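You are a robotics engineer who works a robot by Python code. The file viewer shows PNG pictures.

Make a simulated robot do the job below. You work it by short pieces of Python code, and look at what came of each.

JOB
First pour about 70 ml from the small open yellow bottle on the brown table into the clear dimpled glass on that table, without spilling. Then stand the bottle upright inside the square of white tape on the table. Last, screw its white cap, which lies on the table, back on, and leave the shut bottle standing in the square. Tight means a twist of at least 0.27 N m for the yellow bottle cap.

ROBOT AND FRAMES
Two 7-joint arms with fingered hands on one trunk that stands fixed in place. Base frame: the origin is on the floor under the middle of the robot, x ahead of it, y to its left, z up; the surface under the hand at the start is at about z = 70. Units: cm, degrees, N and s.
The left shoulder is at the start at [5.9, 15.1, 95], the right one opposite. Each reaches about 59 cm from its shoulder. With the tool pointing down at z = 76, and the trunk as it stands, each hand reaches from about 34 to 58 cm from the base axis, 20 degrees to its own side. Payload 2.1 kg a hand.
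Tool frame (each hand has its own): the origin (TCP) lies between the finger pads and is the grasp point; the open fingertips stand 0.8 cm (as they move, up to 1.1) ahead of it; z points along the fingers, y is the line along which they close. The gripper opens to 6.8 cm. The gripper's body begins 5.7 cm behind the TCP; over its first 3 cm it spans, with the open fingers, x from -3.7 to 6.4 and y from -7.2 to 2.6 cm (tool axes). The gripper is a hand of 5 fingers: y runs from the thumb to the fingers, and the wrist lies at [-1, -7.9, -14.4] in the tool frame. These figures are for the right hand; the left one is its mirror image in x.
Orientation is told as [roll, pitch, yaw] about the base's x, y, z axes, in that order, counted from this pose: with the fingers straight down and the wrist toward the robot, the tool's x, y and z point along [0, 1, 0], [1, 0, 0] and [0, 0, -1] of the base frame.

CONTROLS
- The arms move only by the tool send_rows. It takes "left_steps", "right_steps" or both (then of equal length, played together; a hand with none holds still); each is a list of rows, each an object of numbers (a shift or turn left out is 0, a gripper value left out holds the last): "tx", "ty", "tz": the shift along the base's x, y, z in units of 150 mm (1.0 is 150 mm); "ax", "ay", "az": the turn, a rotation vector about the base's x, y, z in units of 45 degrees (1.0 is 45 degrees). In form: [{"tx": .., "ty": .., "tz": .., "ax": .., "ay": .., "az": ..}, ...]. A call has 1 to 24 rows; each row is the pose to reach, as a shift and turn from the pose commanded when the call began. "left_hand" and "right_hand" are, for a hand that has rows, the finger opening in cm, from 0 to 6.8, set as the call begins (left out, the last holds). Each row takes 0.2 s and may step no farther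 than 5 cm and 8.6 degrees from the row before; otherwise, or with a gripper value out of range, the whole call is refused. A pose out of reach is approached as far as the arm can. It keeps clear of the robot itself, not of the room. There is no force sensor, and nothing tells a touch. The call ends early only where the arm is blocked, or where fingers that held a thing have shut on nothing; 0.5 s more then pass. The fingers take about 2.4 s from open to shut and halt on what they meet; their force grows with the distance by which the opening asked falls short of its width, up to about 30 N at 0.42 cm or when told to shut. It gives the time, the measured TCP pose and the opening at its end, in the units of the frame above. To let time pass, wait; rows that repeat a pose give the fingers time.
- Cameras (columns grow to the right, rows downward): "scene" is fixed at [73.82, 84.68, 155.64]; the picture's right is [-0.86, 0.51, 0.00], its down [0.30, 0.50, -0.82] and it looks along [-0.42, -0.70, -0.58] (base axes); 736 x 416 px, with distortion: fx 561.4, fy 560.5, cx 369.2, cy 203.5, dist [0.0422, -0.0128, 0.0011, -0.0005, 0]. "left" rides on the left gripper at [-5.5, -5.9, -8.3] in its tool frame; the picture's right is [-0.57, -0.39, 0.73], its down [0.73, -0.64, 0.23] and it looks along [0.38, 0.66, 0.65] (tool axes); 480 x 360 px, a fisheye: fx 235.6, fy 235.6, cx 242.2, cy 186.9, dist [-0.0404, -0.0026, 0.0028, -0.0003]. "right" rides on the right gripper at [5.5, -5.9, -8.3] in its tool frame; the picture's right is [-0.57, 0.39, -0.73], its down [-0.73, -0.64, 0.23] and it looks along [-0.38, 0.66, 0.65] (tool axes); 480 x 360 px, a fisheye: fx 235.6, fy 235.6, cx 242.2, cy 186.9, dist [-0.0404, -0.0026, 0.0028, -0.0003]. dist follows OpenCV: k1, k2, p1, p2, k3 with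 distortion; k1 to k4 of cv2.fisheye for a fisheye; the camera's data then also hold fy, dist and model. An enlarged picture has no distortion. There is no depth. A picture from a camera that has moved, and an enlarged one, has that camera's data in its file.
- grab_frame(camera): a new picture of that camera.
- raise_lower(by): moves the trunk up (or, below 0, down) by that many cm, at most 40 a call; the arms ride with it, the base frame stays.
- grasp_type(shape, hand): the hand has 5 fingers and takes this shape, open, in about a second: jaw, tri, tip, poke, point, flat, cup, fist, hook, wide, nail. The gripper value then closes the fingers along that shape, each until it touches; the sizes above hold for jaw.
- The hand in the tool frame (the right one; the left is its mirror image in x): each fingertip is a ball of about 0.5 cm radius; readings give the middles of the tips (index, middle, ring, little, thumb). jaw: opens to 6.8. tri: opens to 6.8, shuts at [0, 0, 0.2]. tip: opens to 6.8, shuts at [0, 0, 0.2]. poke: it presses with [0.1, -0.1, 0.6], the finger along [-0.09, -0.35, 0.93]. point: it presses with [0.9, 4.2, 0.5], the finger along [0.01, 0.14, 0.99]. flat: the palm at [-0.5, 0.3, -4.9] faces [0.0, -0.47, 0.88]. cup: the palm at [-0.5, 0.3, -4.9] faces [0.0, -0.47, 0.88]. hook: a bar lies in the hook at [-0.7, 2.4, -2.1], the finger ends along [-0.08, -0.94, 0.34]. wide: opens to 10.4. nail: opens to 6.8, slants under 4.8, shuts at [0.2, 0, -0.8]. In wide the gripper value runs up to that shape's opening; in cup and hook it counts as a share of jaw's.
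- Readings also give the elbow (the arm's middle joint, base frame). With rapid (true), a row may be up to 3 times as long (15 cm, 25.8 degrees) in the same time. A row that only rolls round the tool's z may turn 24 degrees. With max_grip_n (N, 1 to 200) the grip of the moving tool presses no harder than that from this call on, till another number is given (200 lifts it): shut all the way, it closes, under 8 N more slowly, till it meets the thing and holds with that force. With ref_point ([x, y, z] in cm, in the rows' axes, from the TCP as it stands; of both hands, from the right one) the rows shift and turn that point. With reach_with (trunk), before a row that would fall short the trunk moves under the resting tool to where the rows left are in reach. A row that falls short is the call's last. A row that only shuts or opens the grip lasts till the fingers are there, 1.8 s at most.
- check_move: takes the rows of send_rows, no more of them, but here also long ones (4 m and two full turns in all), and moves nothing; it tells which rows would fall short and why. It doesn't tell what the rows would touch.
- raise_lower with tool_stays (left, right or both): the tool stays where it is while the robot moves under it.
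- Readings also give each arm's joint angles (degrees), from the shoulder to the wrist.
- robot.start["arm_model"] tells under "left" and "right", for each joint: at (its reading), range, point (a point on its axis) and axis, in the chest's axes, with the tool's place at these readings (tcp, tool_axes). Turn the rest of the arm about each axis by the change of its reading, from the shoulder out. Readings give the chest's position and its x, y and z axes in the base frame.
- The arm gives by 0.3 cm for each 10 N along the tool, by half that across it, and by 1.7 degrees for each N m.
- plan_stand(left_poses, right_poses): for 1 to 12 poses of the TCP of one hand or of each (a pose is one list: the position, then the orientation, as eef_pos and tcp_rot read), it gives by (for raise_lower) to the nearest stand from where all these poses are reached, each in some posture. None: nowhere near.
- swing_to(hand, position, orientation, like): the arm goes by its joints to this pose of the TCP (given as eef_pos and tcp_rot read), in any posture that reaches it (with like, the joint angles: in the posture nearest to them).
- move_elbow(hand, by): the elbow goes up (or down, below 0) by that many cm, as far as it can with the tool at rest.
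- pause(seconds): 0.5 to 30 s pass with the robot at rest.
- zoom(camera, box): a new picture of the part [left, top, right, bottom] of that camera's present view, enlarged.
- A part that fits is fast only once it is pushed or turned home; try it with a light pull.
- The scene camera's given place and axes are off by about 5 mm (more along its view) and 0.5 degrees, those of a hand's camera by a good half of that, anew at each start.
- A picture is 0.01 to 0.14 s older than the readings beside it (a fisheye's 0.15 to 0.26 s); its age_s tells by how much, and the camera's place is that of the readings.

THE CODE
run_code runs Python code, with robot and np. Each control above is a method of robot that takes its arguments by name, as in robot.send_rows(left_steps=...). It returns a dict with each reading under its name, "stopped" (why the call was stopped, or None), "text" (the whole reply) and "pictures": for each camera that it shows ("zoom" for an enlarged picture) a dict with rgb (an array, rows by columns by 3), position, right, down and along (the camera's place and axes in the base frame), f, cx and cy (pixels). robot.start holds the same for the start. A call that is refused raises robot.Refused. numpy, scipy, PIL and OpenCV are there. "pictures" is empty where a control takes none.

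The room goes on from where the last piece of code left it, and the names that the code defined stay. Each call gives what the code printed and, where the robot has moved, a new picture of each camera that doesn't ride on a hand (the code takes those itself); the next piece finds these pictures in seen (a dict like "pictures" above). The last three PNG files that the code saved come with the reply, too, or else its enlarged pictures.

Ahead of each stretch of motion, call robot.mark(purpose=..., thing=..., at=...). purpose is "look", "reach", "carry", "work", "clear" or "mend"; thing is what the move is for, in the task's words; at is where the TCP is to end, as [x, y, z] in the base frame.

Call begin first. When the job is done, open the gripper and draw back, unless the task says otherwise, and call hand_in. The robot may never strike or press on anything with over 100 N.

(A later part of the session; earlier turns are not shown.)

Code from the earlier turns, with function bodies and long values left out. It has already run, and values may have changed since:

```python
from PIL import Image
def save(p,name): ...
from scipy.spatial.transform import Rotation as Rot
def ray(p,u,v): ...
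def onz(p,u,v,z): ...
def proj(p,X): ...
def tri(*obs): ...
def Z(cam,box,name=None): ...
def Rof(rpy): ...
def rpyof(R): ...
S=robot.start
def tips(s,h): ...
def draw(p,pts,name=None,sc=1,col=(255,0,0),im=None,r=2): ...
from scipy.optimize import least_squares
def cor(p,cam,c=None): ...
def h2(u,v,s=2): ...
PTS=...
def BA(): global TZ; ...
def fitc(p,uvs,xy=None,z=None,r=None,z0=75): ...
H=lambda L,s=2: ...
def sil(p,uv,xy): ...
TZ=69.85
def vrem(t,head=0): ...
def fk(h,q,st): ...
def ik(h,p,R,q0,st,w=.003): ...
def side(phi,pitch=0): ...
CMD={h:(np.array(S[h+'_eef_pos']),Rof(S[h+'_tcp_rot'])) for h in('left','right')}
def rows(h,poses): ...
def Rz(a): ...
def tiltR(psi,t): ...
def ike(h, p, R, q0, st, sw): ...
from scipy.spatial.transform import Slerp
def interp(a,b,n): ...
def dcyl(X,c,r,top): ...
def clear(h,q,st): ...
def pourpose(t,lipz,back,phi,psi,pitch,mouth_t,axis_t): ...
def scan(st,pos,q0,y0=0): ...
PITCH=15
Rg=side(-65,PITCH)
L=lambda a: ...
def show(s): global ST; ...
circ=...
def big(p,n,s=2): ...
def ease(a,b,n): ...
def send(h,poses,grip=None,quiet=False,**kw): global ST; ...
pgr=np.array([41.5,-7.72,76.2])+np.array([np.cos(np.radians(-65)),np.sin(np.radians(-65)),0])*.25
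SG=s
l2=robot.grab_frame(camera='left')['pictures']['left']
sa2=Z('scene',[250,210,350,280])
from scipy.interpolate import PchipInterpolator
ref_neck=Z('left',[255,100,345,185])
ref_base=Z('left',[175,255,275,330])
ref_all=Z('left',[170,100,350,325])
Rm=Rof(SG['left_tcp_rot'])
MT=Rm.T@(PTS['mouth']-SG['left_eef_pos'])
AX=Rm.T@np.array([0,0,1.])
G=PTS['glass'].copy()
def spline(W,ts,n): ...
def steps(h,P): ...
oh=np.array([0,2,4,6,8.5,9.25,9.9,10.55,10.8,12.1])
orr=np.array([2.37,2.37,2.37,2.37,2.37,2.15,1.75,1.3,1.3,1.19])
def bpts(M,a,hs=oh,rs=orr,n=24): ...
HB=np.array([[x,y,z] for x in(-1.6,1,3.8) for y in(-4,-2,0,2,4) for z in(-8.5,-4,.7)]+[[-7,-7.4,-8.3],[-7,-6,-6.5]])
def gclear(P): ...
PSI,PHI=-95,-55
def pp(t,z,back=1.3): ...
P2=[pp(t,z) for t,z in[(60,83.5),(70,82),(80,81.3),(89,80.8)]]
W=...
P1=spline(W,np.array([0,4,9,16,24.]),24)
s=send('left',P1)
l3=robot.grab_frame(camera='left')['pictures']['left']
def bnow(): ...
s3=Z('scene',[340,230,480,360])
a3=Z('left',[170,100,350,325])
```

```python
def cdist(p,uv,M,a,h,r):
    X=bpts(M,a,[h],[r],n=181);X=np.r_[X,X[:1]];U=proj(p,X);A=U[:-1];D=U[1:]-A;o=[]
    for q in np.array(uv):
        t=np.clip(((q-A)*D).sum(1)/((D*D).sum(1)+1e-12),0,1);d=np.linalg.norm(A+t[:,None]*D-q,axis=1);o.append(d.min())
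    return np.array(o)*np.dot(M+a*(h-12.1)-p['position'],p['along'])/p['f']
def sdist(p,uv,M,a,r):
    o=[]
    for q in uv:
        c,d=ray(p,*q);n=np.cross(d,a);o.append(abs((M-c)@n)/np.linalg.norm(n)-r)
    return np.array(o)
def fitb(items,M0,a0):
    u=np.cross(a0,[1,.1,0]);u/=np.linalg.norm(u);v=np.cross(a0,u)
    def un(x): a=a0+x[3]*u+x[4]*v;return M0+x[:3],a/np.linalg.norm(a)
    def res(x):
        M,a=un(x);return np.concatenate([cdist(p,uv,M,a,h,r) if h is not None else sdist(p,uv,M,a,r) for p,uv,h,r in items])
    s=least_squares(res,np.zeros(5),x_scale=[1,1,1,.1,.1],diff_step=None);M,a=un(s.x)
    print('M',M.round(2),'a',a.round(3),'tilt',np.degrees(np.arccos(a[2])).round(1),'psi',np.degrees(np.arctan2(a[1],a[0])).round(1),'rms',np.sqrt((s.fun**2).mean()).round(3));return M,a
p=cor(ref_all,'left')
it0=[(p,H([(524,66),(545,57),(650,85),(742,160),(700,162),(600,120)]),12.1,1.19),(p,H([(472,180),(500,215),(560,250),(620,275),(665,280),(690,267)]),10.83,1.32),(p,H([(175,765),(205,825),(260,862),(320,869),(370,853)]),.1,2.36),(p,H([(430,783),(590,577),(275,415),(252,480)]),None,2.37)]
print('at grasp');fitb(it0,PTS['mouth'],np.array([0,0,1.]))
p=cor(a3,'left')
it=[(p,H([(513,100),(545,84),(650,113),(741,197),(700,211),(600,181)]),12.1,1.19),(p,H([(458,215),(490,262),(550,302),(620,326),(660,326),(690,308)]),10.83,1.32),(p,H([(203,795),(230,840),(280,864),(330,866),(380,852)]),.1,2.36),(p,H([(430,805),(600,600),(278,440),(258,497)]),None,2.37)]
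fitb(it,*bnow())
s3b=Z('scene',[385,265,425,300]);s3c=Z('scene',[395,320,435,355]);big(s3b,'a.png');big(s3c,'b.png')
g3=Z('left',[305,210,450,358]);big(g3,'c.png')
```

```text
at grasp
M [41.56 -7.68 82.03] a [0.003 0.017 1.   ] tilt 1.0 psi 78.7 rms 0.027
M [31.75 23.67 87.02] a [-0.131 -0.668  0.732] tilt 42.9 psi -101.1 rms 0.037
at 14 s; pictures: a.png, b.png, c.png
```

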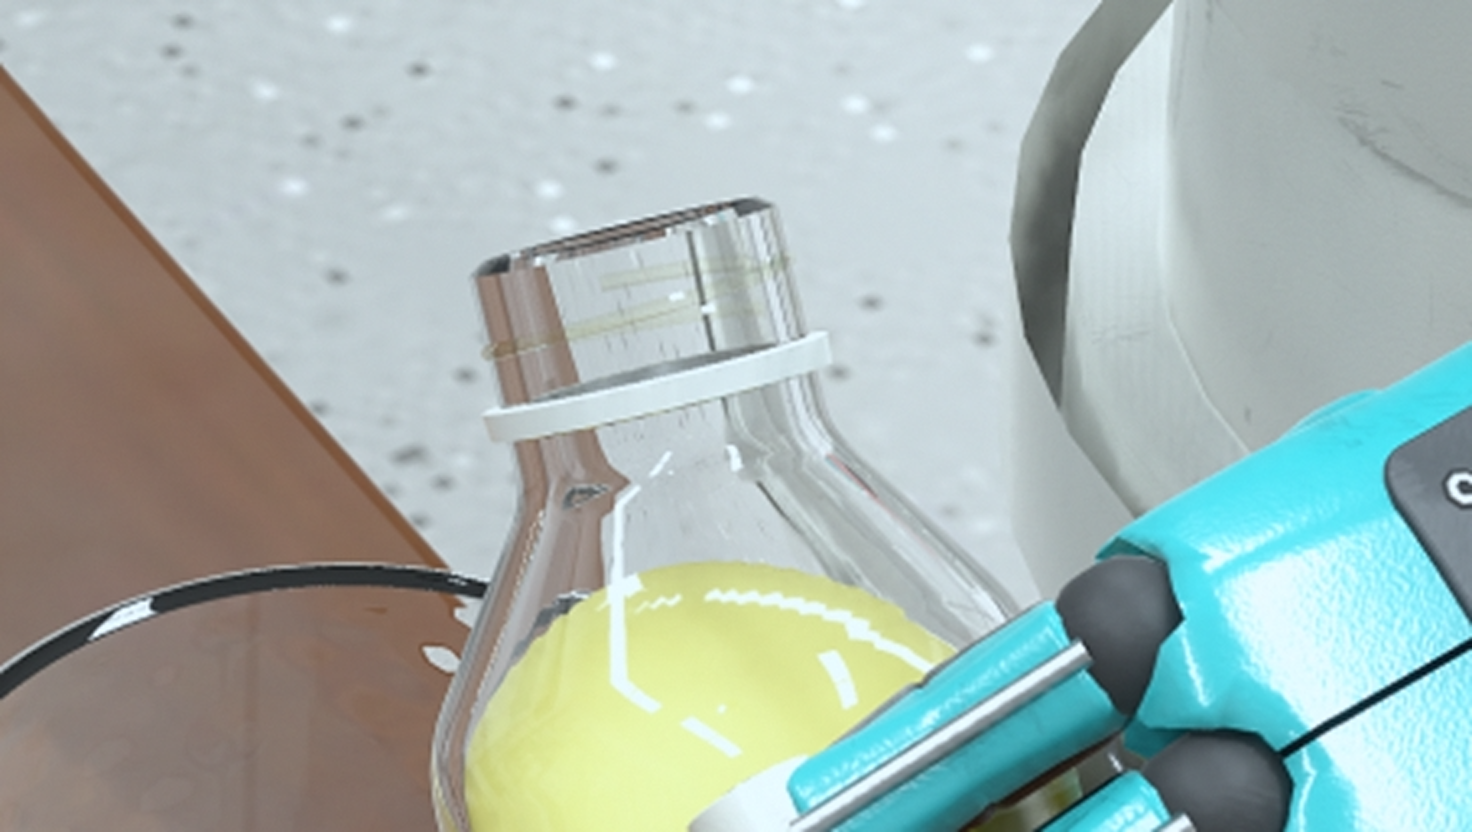

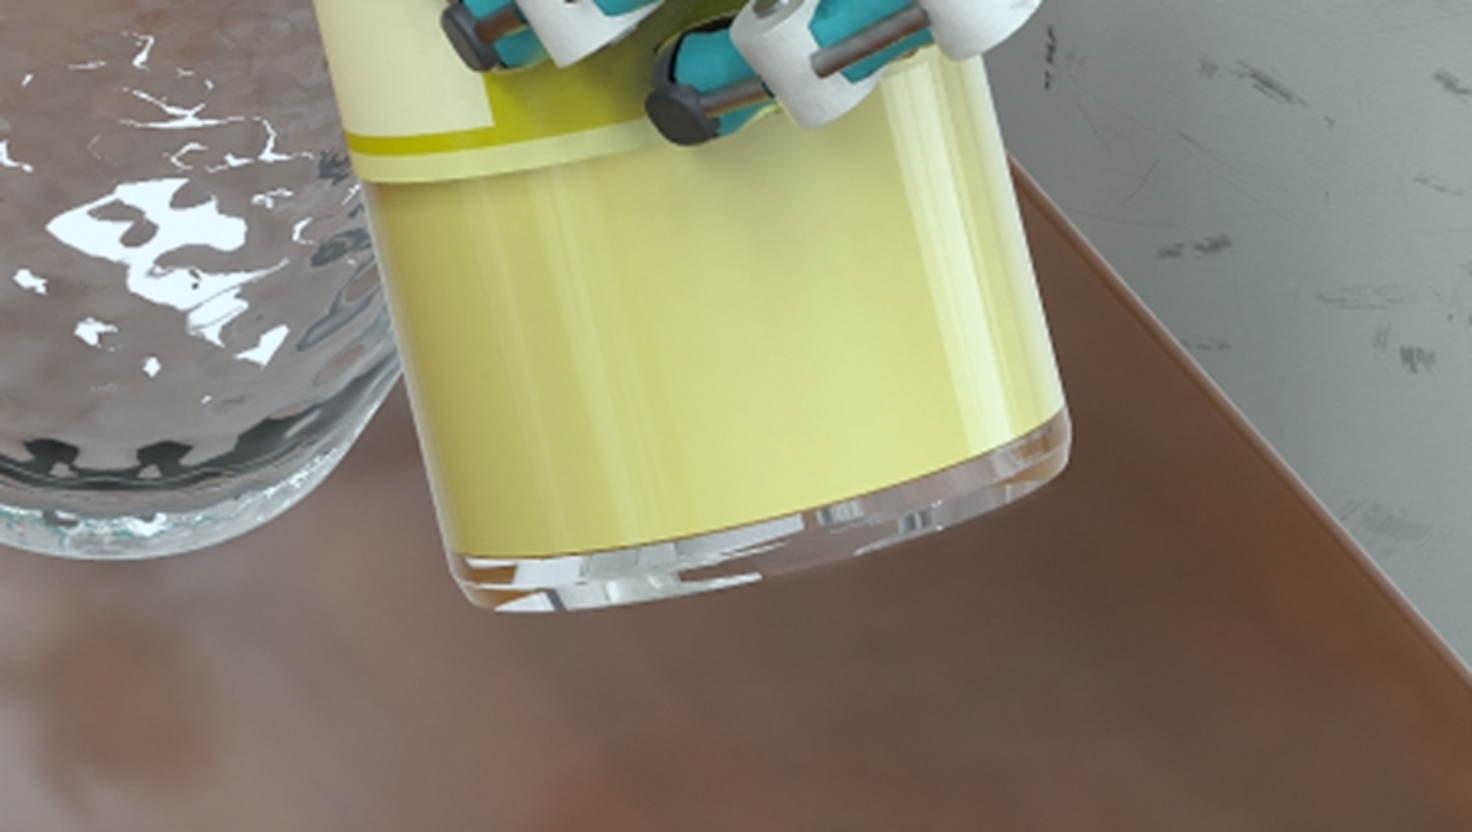

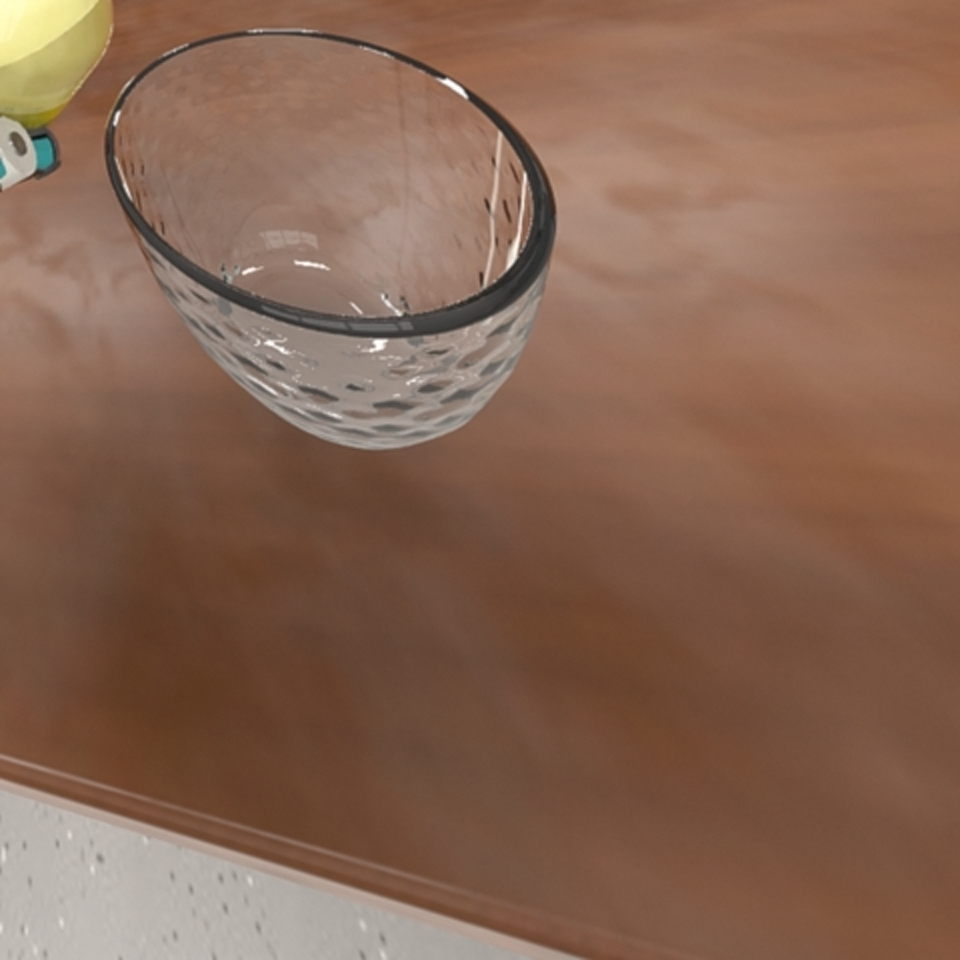

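```python
pa,pb_=cor(s3b,'scene'),cor(s3c,'scene')
its=[(pa,H([(490,441),(660,412),(832,360)]),10.83,1.32),(pa,H([(483,414),(655,385),(826,332)]),11.04,1.32),(pb_,H([(447,550),(600,550),(800,511),(950,466),(1064,404)]),.42,2.37),(pb_,H([(380,270),(440,520),(1000,125),(1055,360)]),None,2.37)]
fitb(its,*bnow());M,a=fitb(it+its,*bnow())
print(fitc(cor(g3,'left'),H([(106,150),(160,57),(280,29),(420,63),(520,135),(556,215),(510,305),(385,337),(250,311),(140,232)]),r=4.0,z0=78.6))
def setb(M,a):
    global MT,AX
    R=Rof(ST['left_tcp_rot']);MT=R.T@(M-ST['left_eef_pos']);AX=R.T@a;print('MT',MT,'AX',AX)
setb(M,a)
def align(a,b):
    v=np.cross(a,b);n=np.linalg.norm(v);return np.eye(3) if n<1e-9 else Rot.from_rotvec(v/n*np.arctan2(n,a@b)).as_matrix()
PSI=-99
Rbase=tiltR(PSI,43).T@align(CMD['left'][1]@AX,tiltR(PSI,43)[:,2])@CMD['left'][1]
G=np.array([32.35,21.45,78.6])
def pp(t,z=None,back=1.0):
    if z is None: z=float(PchipInterpolator([30,43,60,70,80,90],[88,86.3,84.0,82.6,81.6,80.9])(t))
    T=tiltR(PSI,t);R=T@Rbase;d=np.array([np.cos(np.radians(PSI)),np.sin(np.radians(PSI)),0])
    return np.array([G[0],G[1],z])-d*back-T@d*1.1-R@MT,R
ts=[45,48.5,52.5,56.5,60.5,64,67,69.3,71,72.2]+list(np.linspace(73,80.5,14))
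P2=[pp(t) for t in ts];print(steps('left',P2).round(1).T,gclear(P2+[pp(85),pp(90)]))
print(robot.check_move(left_steps=rows('left',P2[::2]+[pp(85),pp(91)]))['text'])
```

```text
M [31.39 23.11 86.81] a [-0.127 -0.661  0.739] tilt 42.3 psi -100.9 rms 0.009
M [31.46 23.55 87.16] a [-0.149 -0.667  0.73 ] tilt 43.1 psi -102.6 rms 0.085
(array([32.49, 21.51]), np.float64(78.57), 4.0, np.float64(0.052))
MT [-5.339 -0.601 -2.215] AX [-0.94  -0.05  -0.339]
[[0.9 0.3 0.3 0.2 0.2 0.2 0.2 0.1 0.  0.  0.  0.  0.  0.  0.  0.  0.  0.  0.  0.  0.  0.  0.  0. ]
 [3.1 3.5 4.  4.  4.  3.5 3.  2.3 1.7 1.2 0.8 0.6 0.6 0.6 0.6 0.6 0.6 0.6 0.6 0.6 0.6 0.6 0.6 0.6]] [[2.  2.1 2.  2.  2.1 2.1 1.8 1.6 1.5 1.4 1.4 1.4 1.3 1.3 1.3 1.3 1.3 1.2 1.2 1.2 1.2 1.2 1.2 1.2 1.1 1.2]
 [1.7 1.7 1.8 1.5 1.1 0.7 0.6 0.6 0.6 0.7 0.7 0.8 0.8 0.8 0.9 0.9 0.9 1.  1.  1.  1.  1.1 1.1 1.1 1.4 1.6]]
every row is in reach
left fingertips at the last pose, as now bent (base frame): [[35.7, 27.5, 83.2], [35.6, 28.8, 83.6], [35.4, 29.8, 84.2], [34.4, 30.7, 84.7], [32.0, 28.6, 80.2]]
at 14 s; pictures: scene
```

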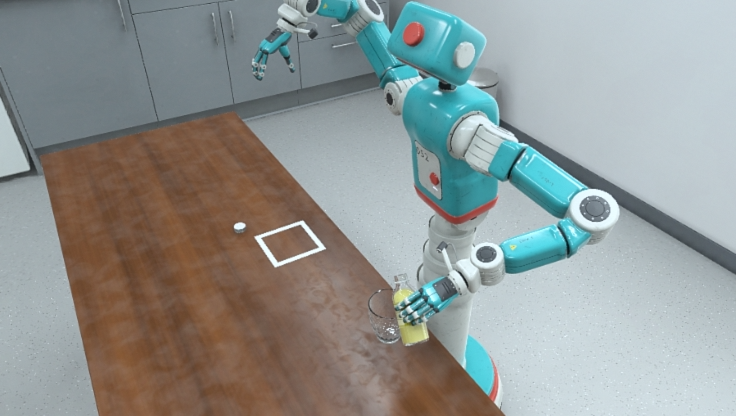

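```python
robot.mark(purpose='work',thing='pour about 70 ml from the yellow bottle into the glass',at=L(pp(88)[0]))
s=send('left',P2);print(s['left_fingertips'])
def look():
    global lf,sc_,al
    lf=robot.grab_frame(camera='left')['pictures']['left'];big(lf,'a.png',3)
    sc_=Z('scene',[355,275,455,355]);draw(cor(sc_,'scene'),bpts(*bnow(),[0,12.1],[2.37,1.19]),'b.png',2)
    al=Z('left',[170,100,350,325]);big(al,'c.png')
look()
```

```text
left [33.81, 28.22, 81.64] [4.3, -41.7, 3.8] w 3.37 err [-0.03  0.02 -0.06] [-0.1 -0.2  0.2] q [-44.7, 73.5, 15.8, 129.9, -39.7, -43.0, 105.1] el [1.98, 36.41, 95.48] t 19.4
{"left joints allow a turn about the tool's z of": [300.0, -330.0]}
[[-0.4, 2.12, 0.29], [0.78, 1.92, 0.28], [1.75, 1.79, 0.01], [2.78, 1.38, -0.8], [-0.78, -2.8, 0.04]]
at 21 s; pictures: scene, a.png, b.png, c.png
```

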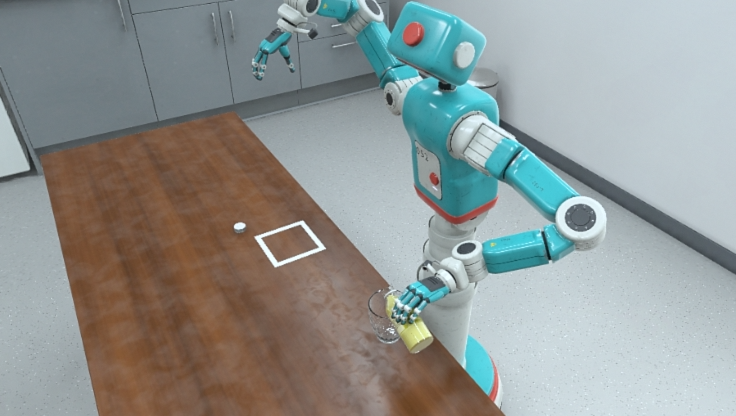

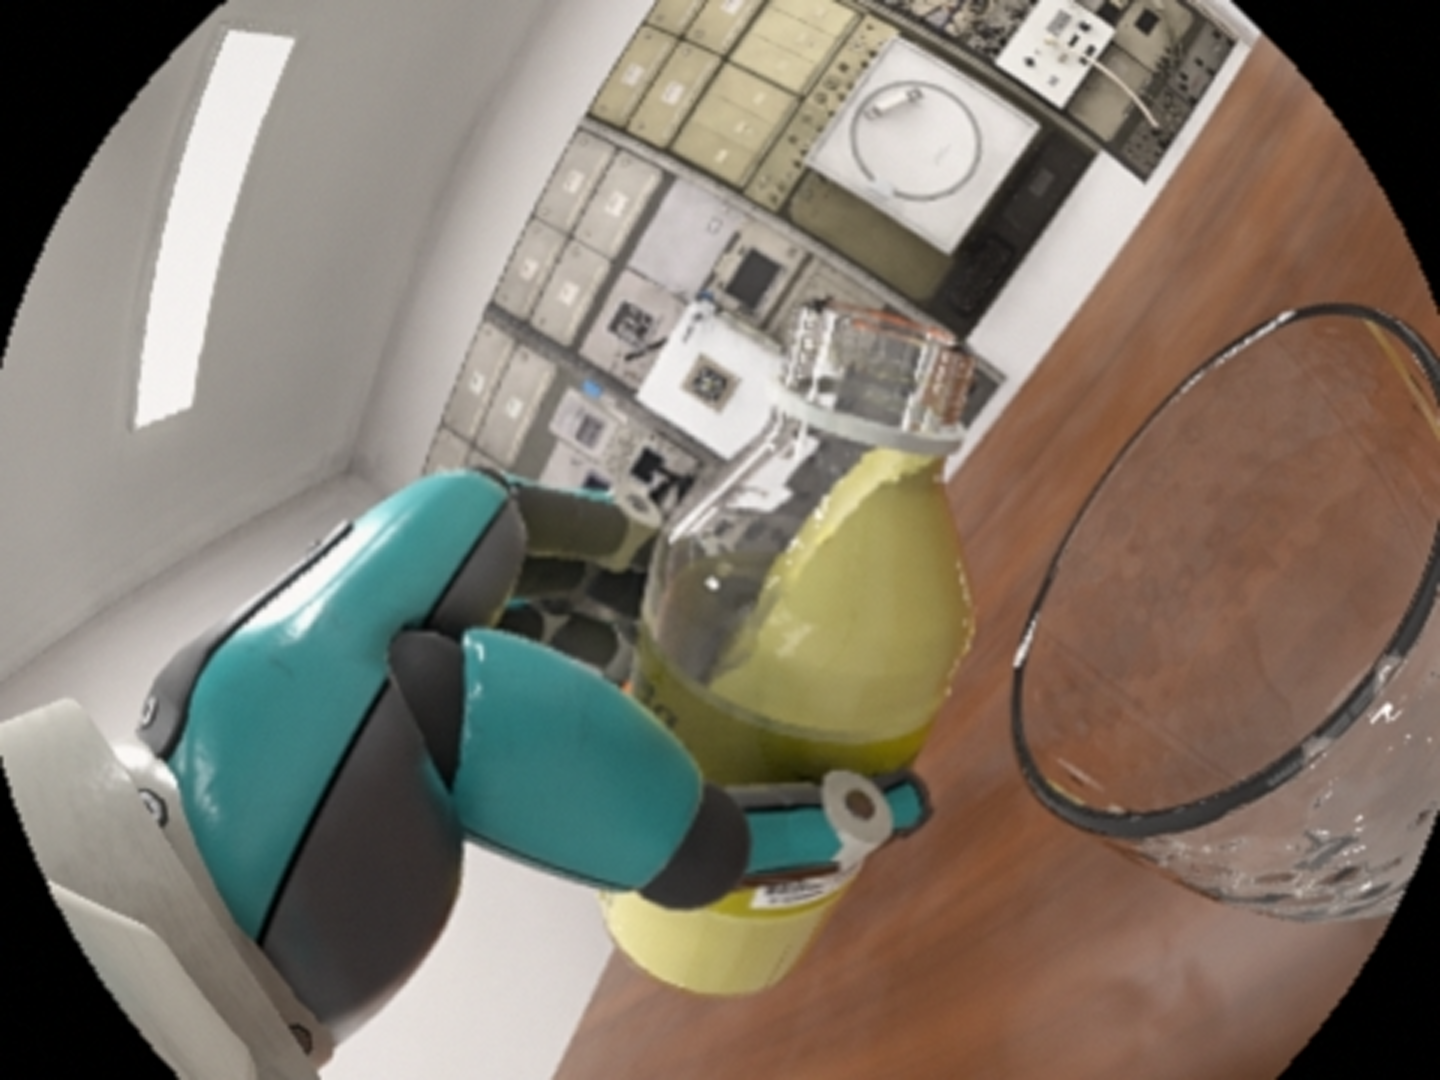

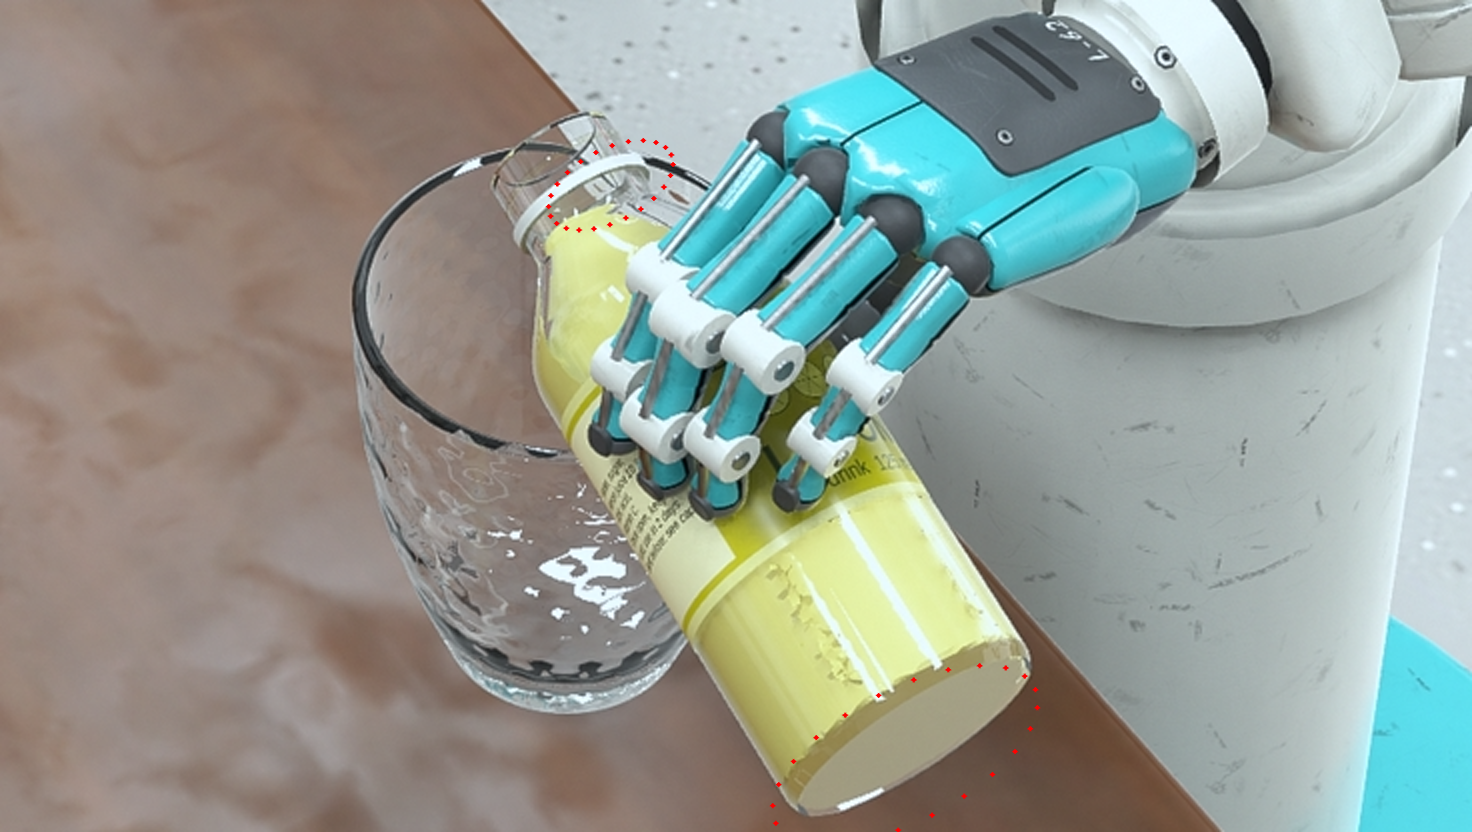

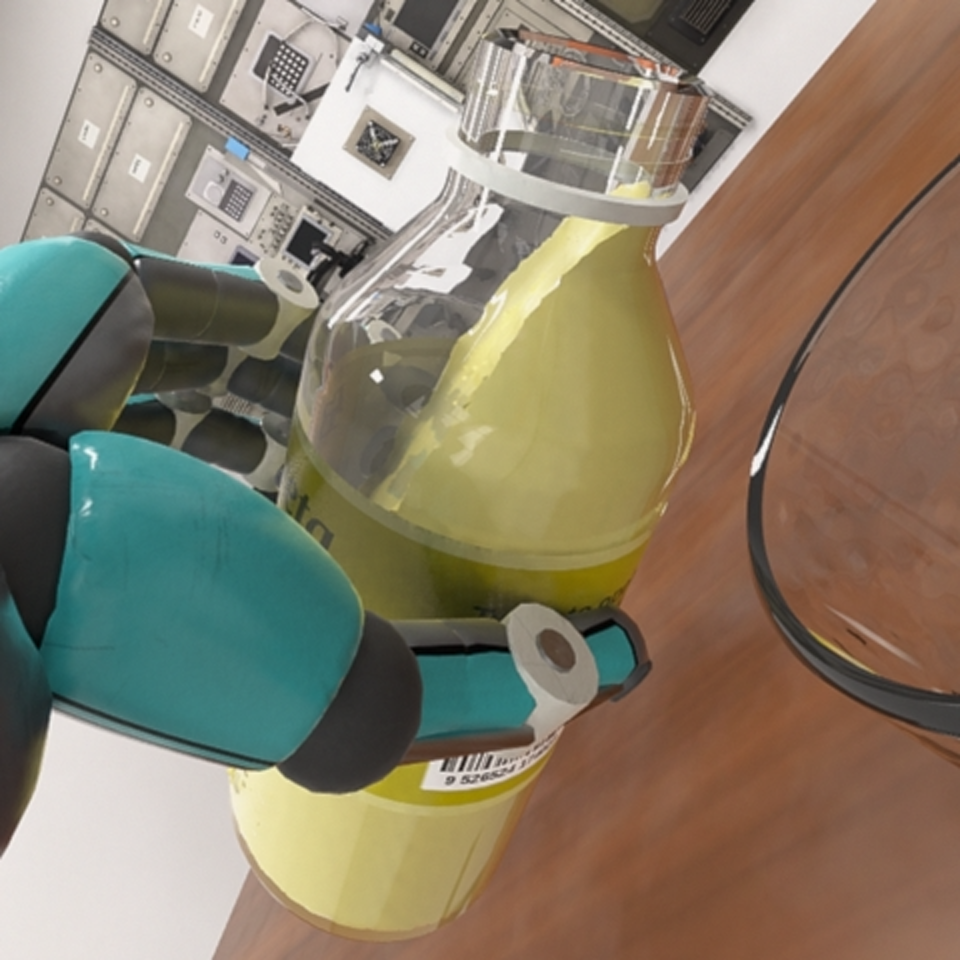

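```python
p=cor(al,'left');ps=cor(sc_,'scene')
it=[(p,H([(483,38),(500,28),(600,48),(708,90),(680,94),(580,66)]),12.1,1.19),(p,H([(447,160),(490,189),(560,212),(620,225),(660,225),(682,213)]),10.83,1.32),(p,H([(245,855),(290,912),(360,941),(420,936),(465,908)]),.1,2.36),(p,H([(520,815),(640,565),(292,440),(230,800)]),None,2.37)]
its=[(ps,H([(493,190),(530,137),(590,113),(608,122)]),12.1,1.19),(ps,H([(800,812),(860,805),(950,760),(1015,700),(1030,675)]),.1,2.36),(ps,H([(700,665),(770,780),(940,520),(1010,625),(590,485)]),None,2.37)]
fitb(it,*bnow());fitb(its,*bnow());M,a=fitb(it+its,*bnow())
old=lf
g=robot.grab_frame(camera='left');print(g['text']);lf=g['pictures']['left']
Image.fromarray(np.hstack([old['rgb'][80:350,150:360],lf['rgb'][80:350,150:360]])).resize((1260,810)).save('a.png')
```

```text
M [32.07 22.38 83.19] a [-0.125 -0.942  0.312] tilt 71.8 psi -97.6 rms 0.148
M [33.47 22.16 83.33] a [-0.024 -0.963  0.268] tilt 74.4 psi -91.4 rms 0.032
M [33.44 22.21 83.31] a [-0.001 -0.947  0.321] tilt 71.3 psi -90.0 rms 0.063
taken
at 25 s; pictures: a.png
```

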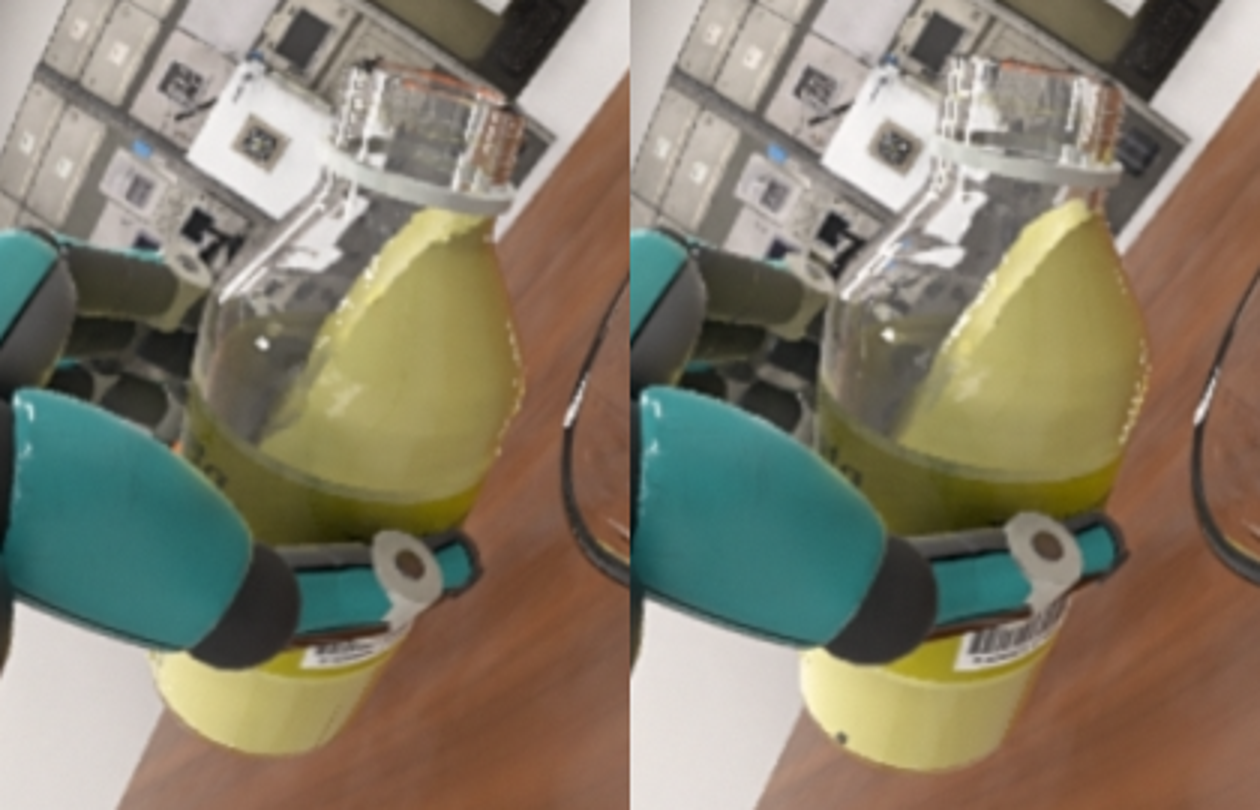

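```python
robot.mark(purpose='mend',thing='grip on the yellow bottle',at=L(CMD['left'][0]))
s=robot.pause(seconds=.5);print(s['clock'],s['left_gripper_width'],s['left_fingertips'])
f0=robot.grab_frame(camera='left')['pictures']['left']
s=send('left',[CMD['left']],max_grip_n=15);print(s['left_fingertips'])
for i in range(3):
    s=robot.pause(seconds=.5);print(s['clock'],s['left_gripper_width'],s['left_fingertips'])
ST=s;look()
Image.fromarray(np.hstack([f0['rgb'][80:350,150:400],lf['rgb'][80:350,150:480]])).resize((1740,810)).save('a.png')
```

```text
25.2 2.91 [[-0.14, 1.97, 0.19], [0.8, 1.8, 0.16], [1.85, 1.53, -0.01], [2.87, 1.27, -0.77], [-1.07, -2.79, 0.12]]
left [33.79, 28.21, 81.61] [4.3, -41.6, 3.7] w 2.76 err [-0.05  0.01 -0.09] [-0.1 -0.1  0.1] q [-44.7, 73.4, 15.8, 129.9, -39.7, -43.0, 105.1] el [1.98, 36.41, 95.48] t 26.0
{"left joints allow a turn about the tool's z of": [300.0, -330.0]}
[[-0.27, 2.09, 0.35], [0.86, 1.87, 0.32], [1.81, 1.87, 0.03], [2.75, 1.31, -0.82], [-0.75, -2.85, 0.24]]
26.6 2.94 [[-0.27, 2.09, 0.35], [0.86, 1.87, 0.32], [1.86, 1.79, -0.06], [2.75, 1.31, -0.82], [-0.93, -2.85, 0.17]]
27.1 3.0 [[-0.27, 2.09, 0.35], [0.86, 1.87, 0.32], [1.88, 1.67, 0.0], [2.75, 1.31, -0.82], [-1.08, -2.81, 0.21]]
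27.7 3.0 [[-0.27, 2.09, 0.35], [0.86, 1.87, 0.32], [1.88, 1.67, 0.0], [2.75, 1.31, -0.82], [-1.08, -2.81, 0.21]]
at 28 s; pictures: scene, b.png, c.png, a.png
```

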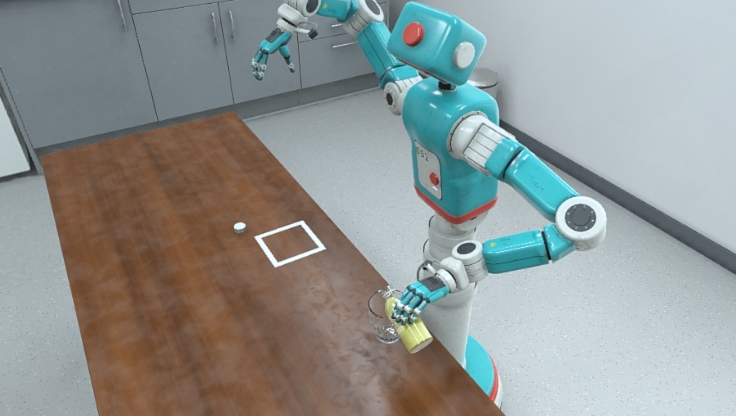

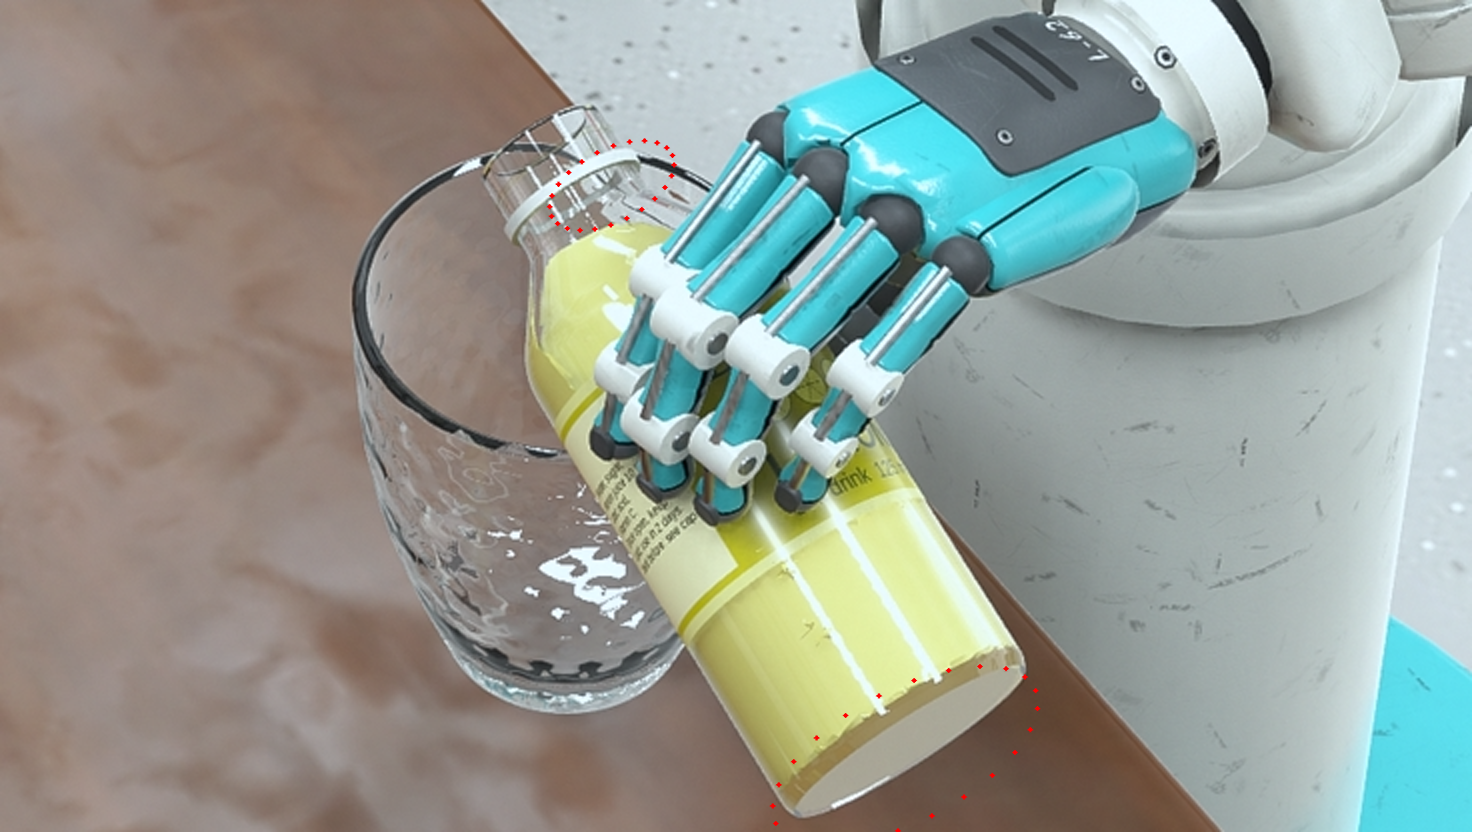

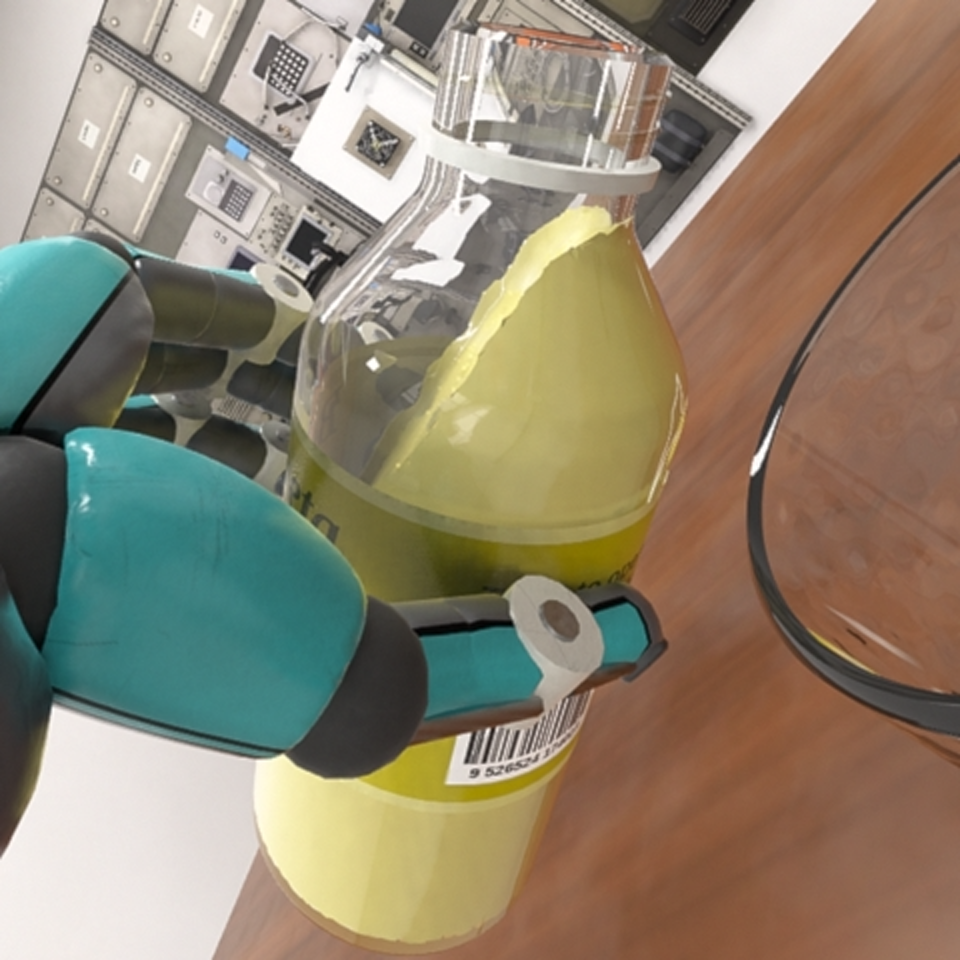

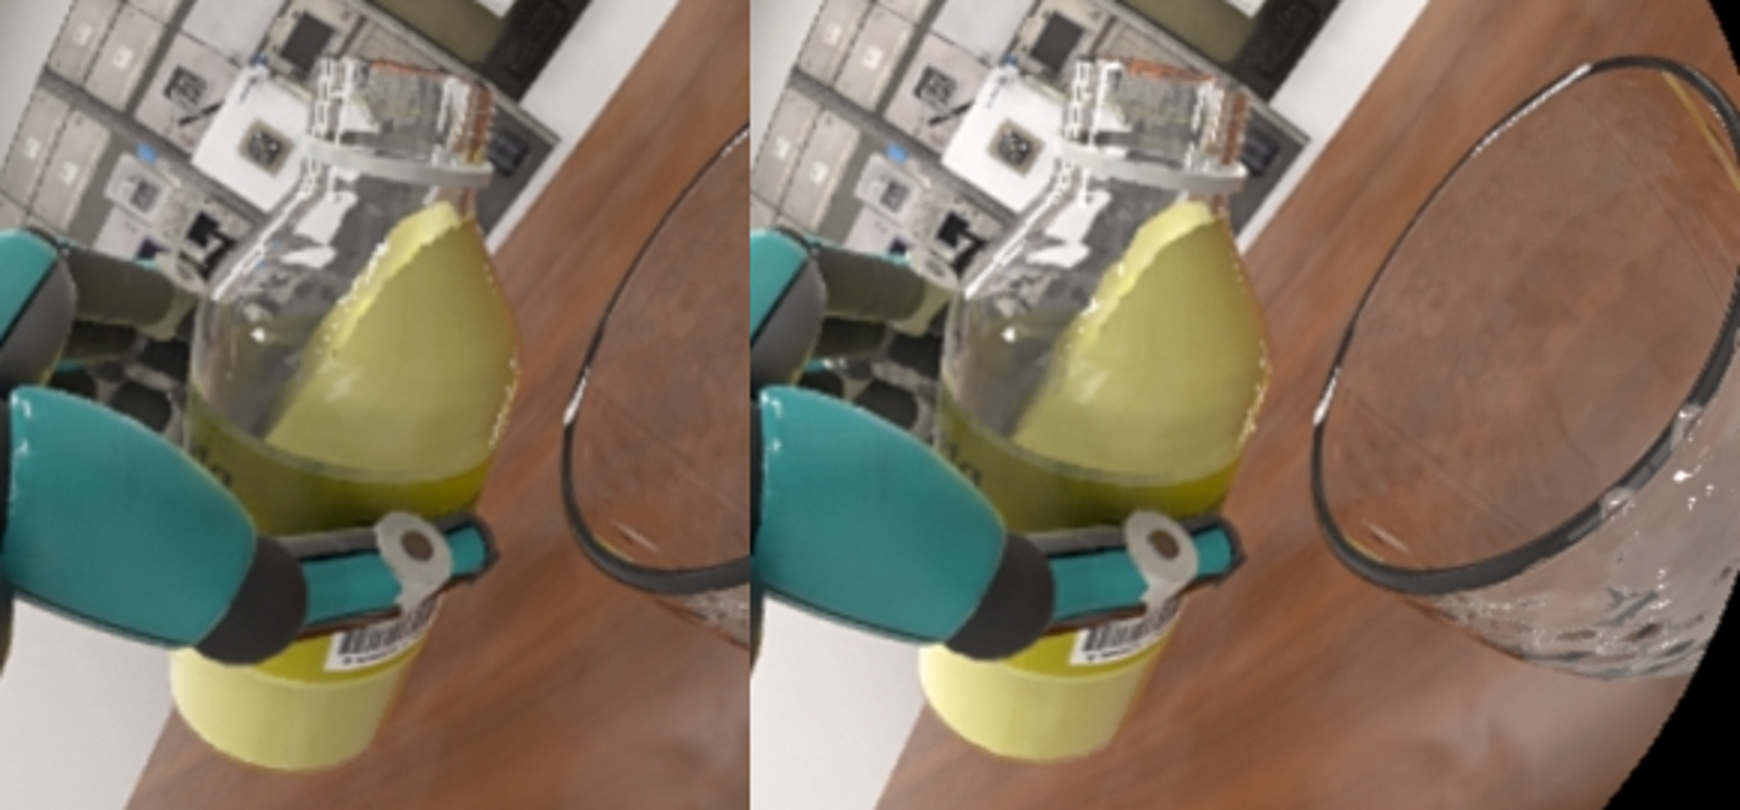

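```python
p=cor(al,'left');ps=cor(sc_,'scene')
it=[(p,H([(449,31),(465,22),(570,33),(671,62),(640,63),(550,47)]),12.1,1.19),(p,H([(428,150),(470,172),(540,189),(600,195),(640,193),(656,184)]),10.83,1.32),(p,H([(262,850),(295,908),(360,945),(430,952),(490,930)]),.1,2.36),(p,H([(545,830),(635,575),(292,420),(256,775)]),None,2.37)]
its=[(ps,H([(484,180),(520,129),(580,105),(599,113)]),12.1,1.19),(ps,H([(795,815),(855,803),(945,757),(1010,701),(1026,675)]),.1,2.36),(ps,H([(695,665),(764,780),(936,520),(1003,625),(583,485)]),None,2.37)]
fitb(it,M,a);fitb(its,M,a);M,a=fitb(it+its,M,a);setb(M,a)
al2=Z('left',[170,100,350,325]);draw(cor(al2,'left'),bpts(M,a,[.1,10.83,12.1],[2.36,1.32,1.19]),'a.png',2)
Rbase=tiltR(PSI,68).T@align(CMD['left'][1]@AX,tiltR(PSI,68)[:,2])@CMD['left'][1]
print(steps('left',[pp(70)]),gclear([pp(t) for t in(70,75,80,85,90)]))
print(robot.check_move(left_steps=rows('left',[pp(t) for t in(70,75,80,85,92)]))['text'])
```

```text
M [33.65 22.3  83.69] a [ 0.027 -0.921  0.388] tilt 67.2 psi -88.3 rms 0.025
M [34.06 22.68 84.41] a [ 0.033 -0.918  0.396] tilt 66.7 psi -87.9 rms 0.042
M [33.69 22.3  83.73] a [ 0.029 -0.92   0.391] tilt 67.0 psi -88.2 rms 0.059
MT [-5.733  1.043 -2.339] AX [-0.894  0.237 -0.381]
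[[ 0.535 10.395]] [[1.6 1.3 1.2 1.1 1.2]
 [2.2 2.4 2.6 2.7 2.9]]
every row is in reach
left fingertips at the last pose, as now bent (base frame): [[35.3, 27.6, 83.6], [35.2, 28.6, 84.0], [34.9, 29.6, 84.5], [34.1, 30.3, 85.1], [32.0, 28.6, 80.0]]
at 28 s; pictures: scene, a.png
```

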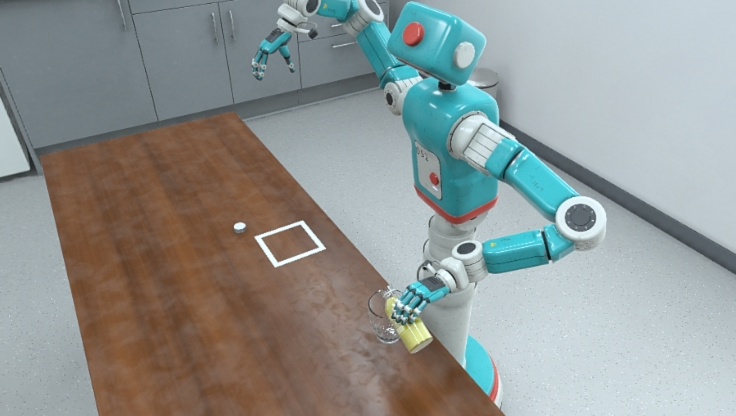

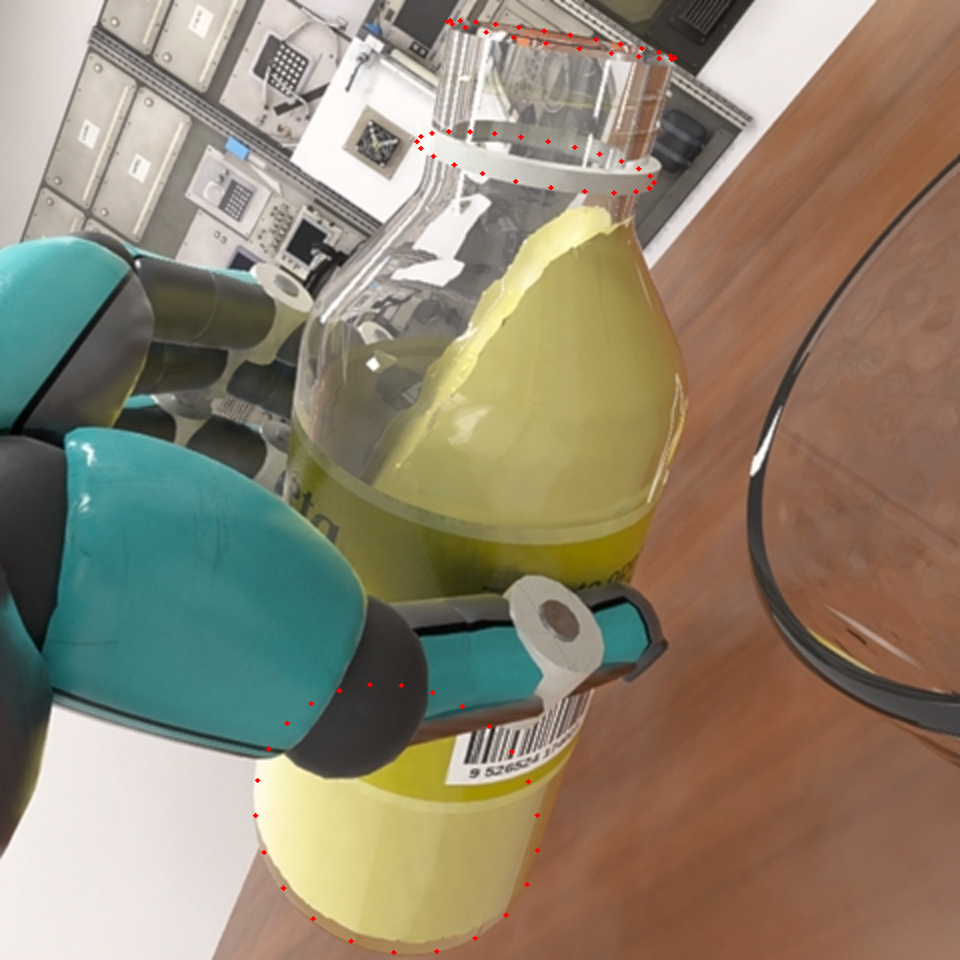

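```python
PSI=-89
Rbase=tiltR(PSI,67).T@align(CMD['left'][1]@AX,tiltR(PSI,67)[:,2])@CMD['left'][1]
OFF=np.array([.35,0,.1])
def pq(t): p,R=pp(t);return p+OFF,R
def pourrows(t0,ts,nb=5):
    d=CMD['left'][0]-pq(t0)[0]
    return [(pq(t)[0]+d*max(0,1-(i+1)/nb),pq(t)[1]) for i,t in enumerate(ts)]
P=pourrows(67,[67.7,68.8,70,71.1,72]+list(np.linspace(72.6,79,14)))
ck=robot.check_move(left_steps=rows('left',P[::2]+[pq(85),pq(92)]))['text'];print(ck,gclear(P).min(1))
if ck.startswith('every'):
    robot.mark(purpose='work',thing='pour about 70 ml from the yellow bottle into the glass',at=L(pq(88)[0]))
    s=send('left',P);print(s['left_fingertips']);look()
```

```text
every row is in reach
left fingertips at the last pose, as now bent (base frame): [[34.7, 28.0, 83.5], [34.4, 29.0, 83.9], [33.9, 29.9, 84.5], [33.0, 30.5, 85.2], [31.0, 28.5, 80.2]] [1.3 1.4]
left [32.83, 28.84, 82.14] [20.0, -40.9, -7.4] w 3.02 err [-0.03 -0.04  0.11] [-0.2  0.2  0.1] q [-48.3, 70.0, 19.1, 132.1, -41.5, -43.5, 92.0] el [0.83, 35.95, 95.13] t 31.8
{"left joints allow a turn about the tool's z of": [30.0, -340.0]}
[[-0.09, 2.13, 0.24], [0.86, 1.87, 0.32], [1.79, 1.64, -0.09], [2.75, 1.31, -0.82], [-1.26, -2.66, 0.2]]
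at 33 s; pictures: scene, a.png, b.png, c.png
```

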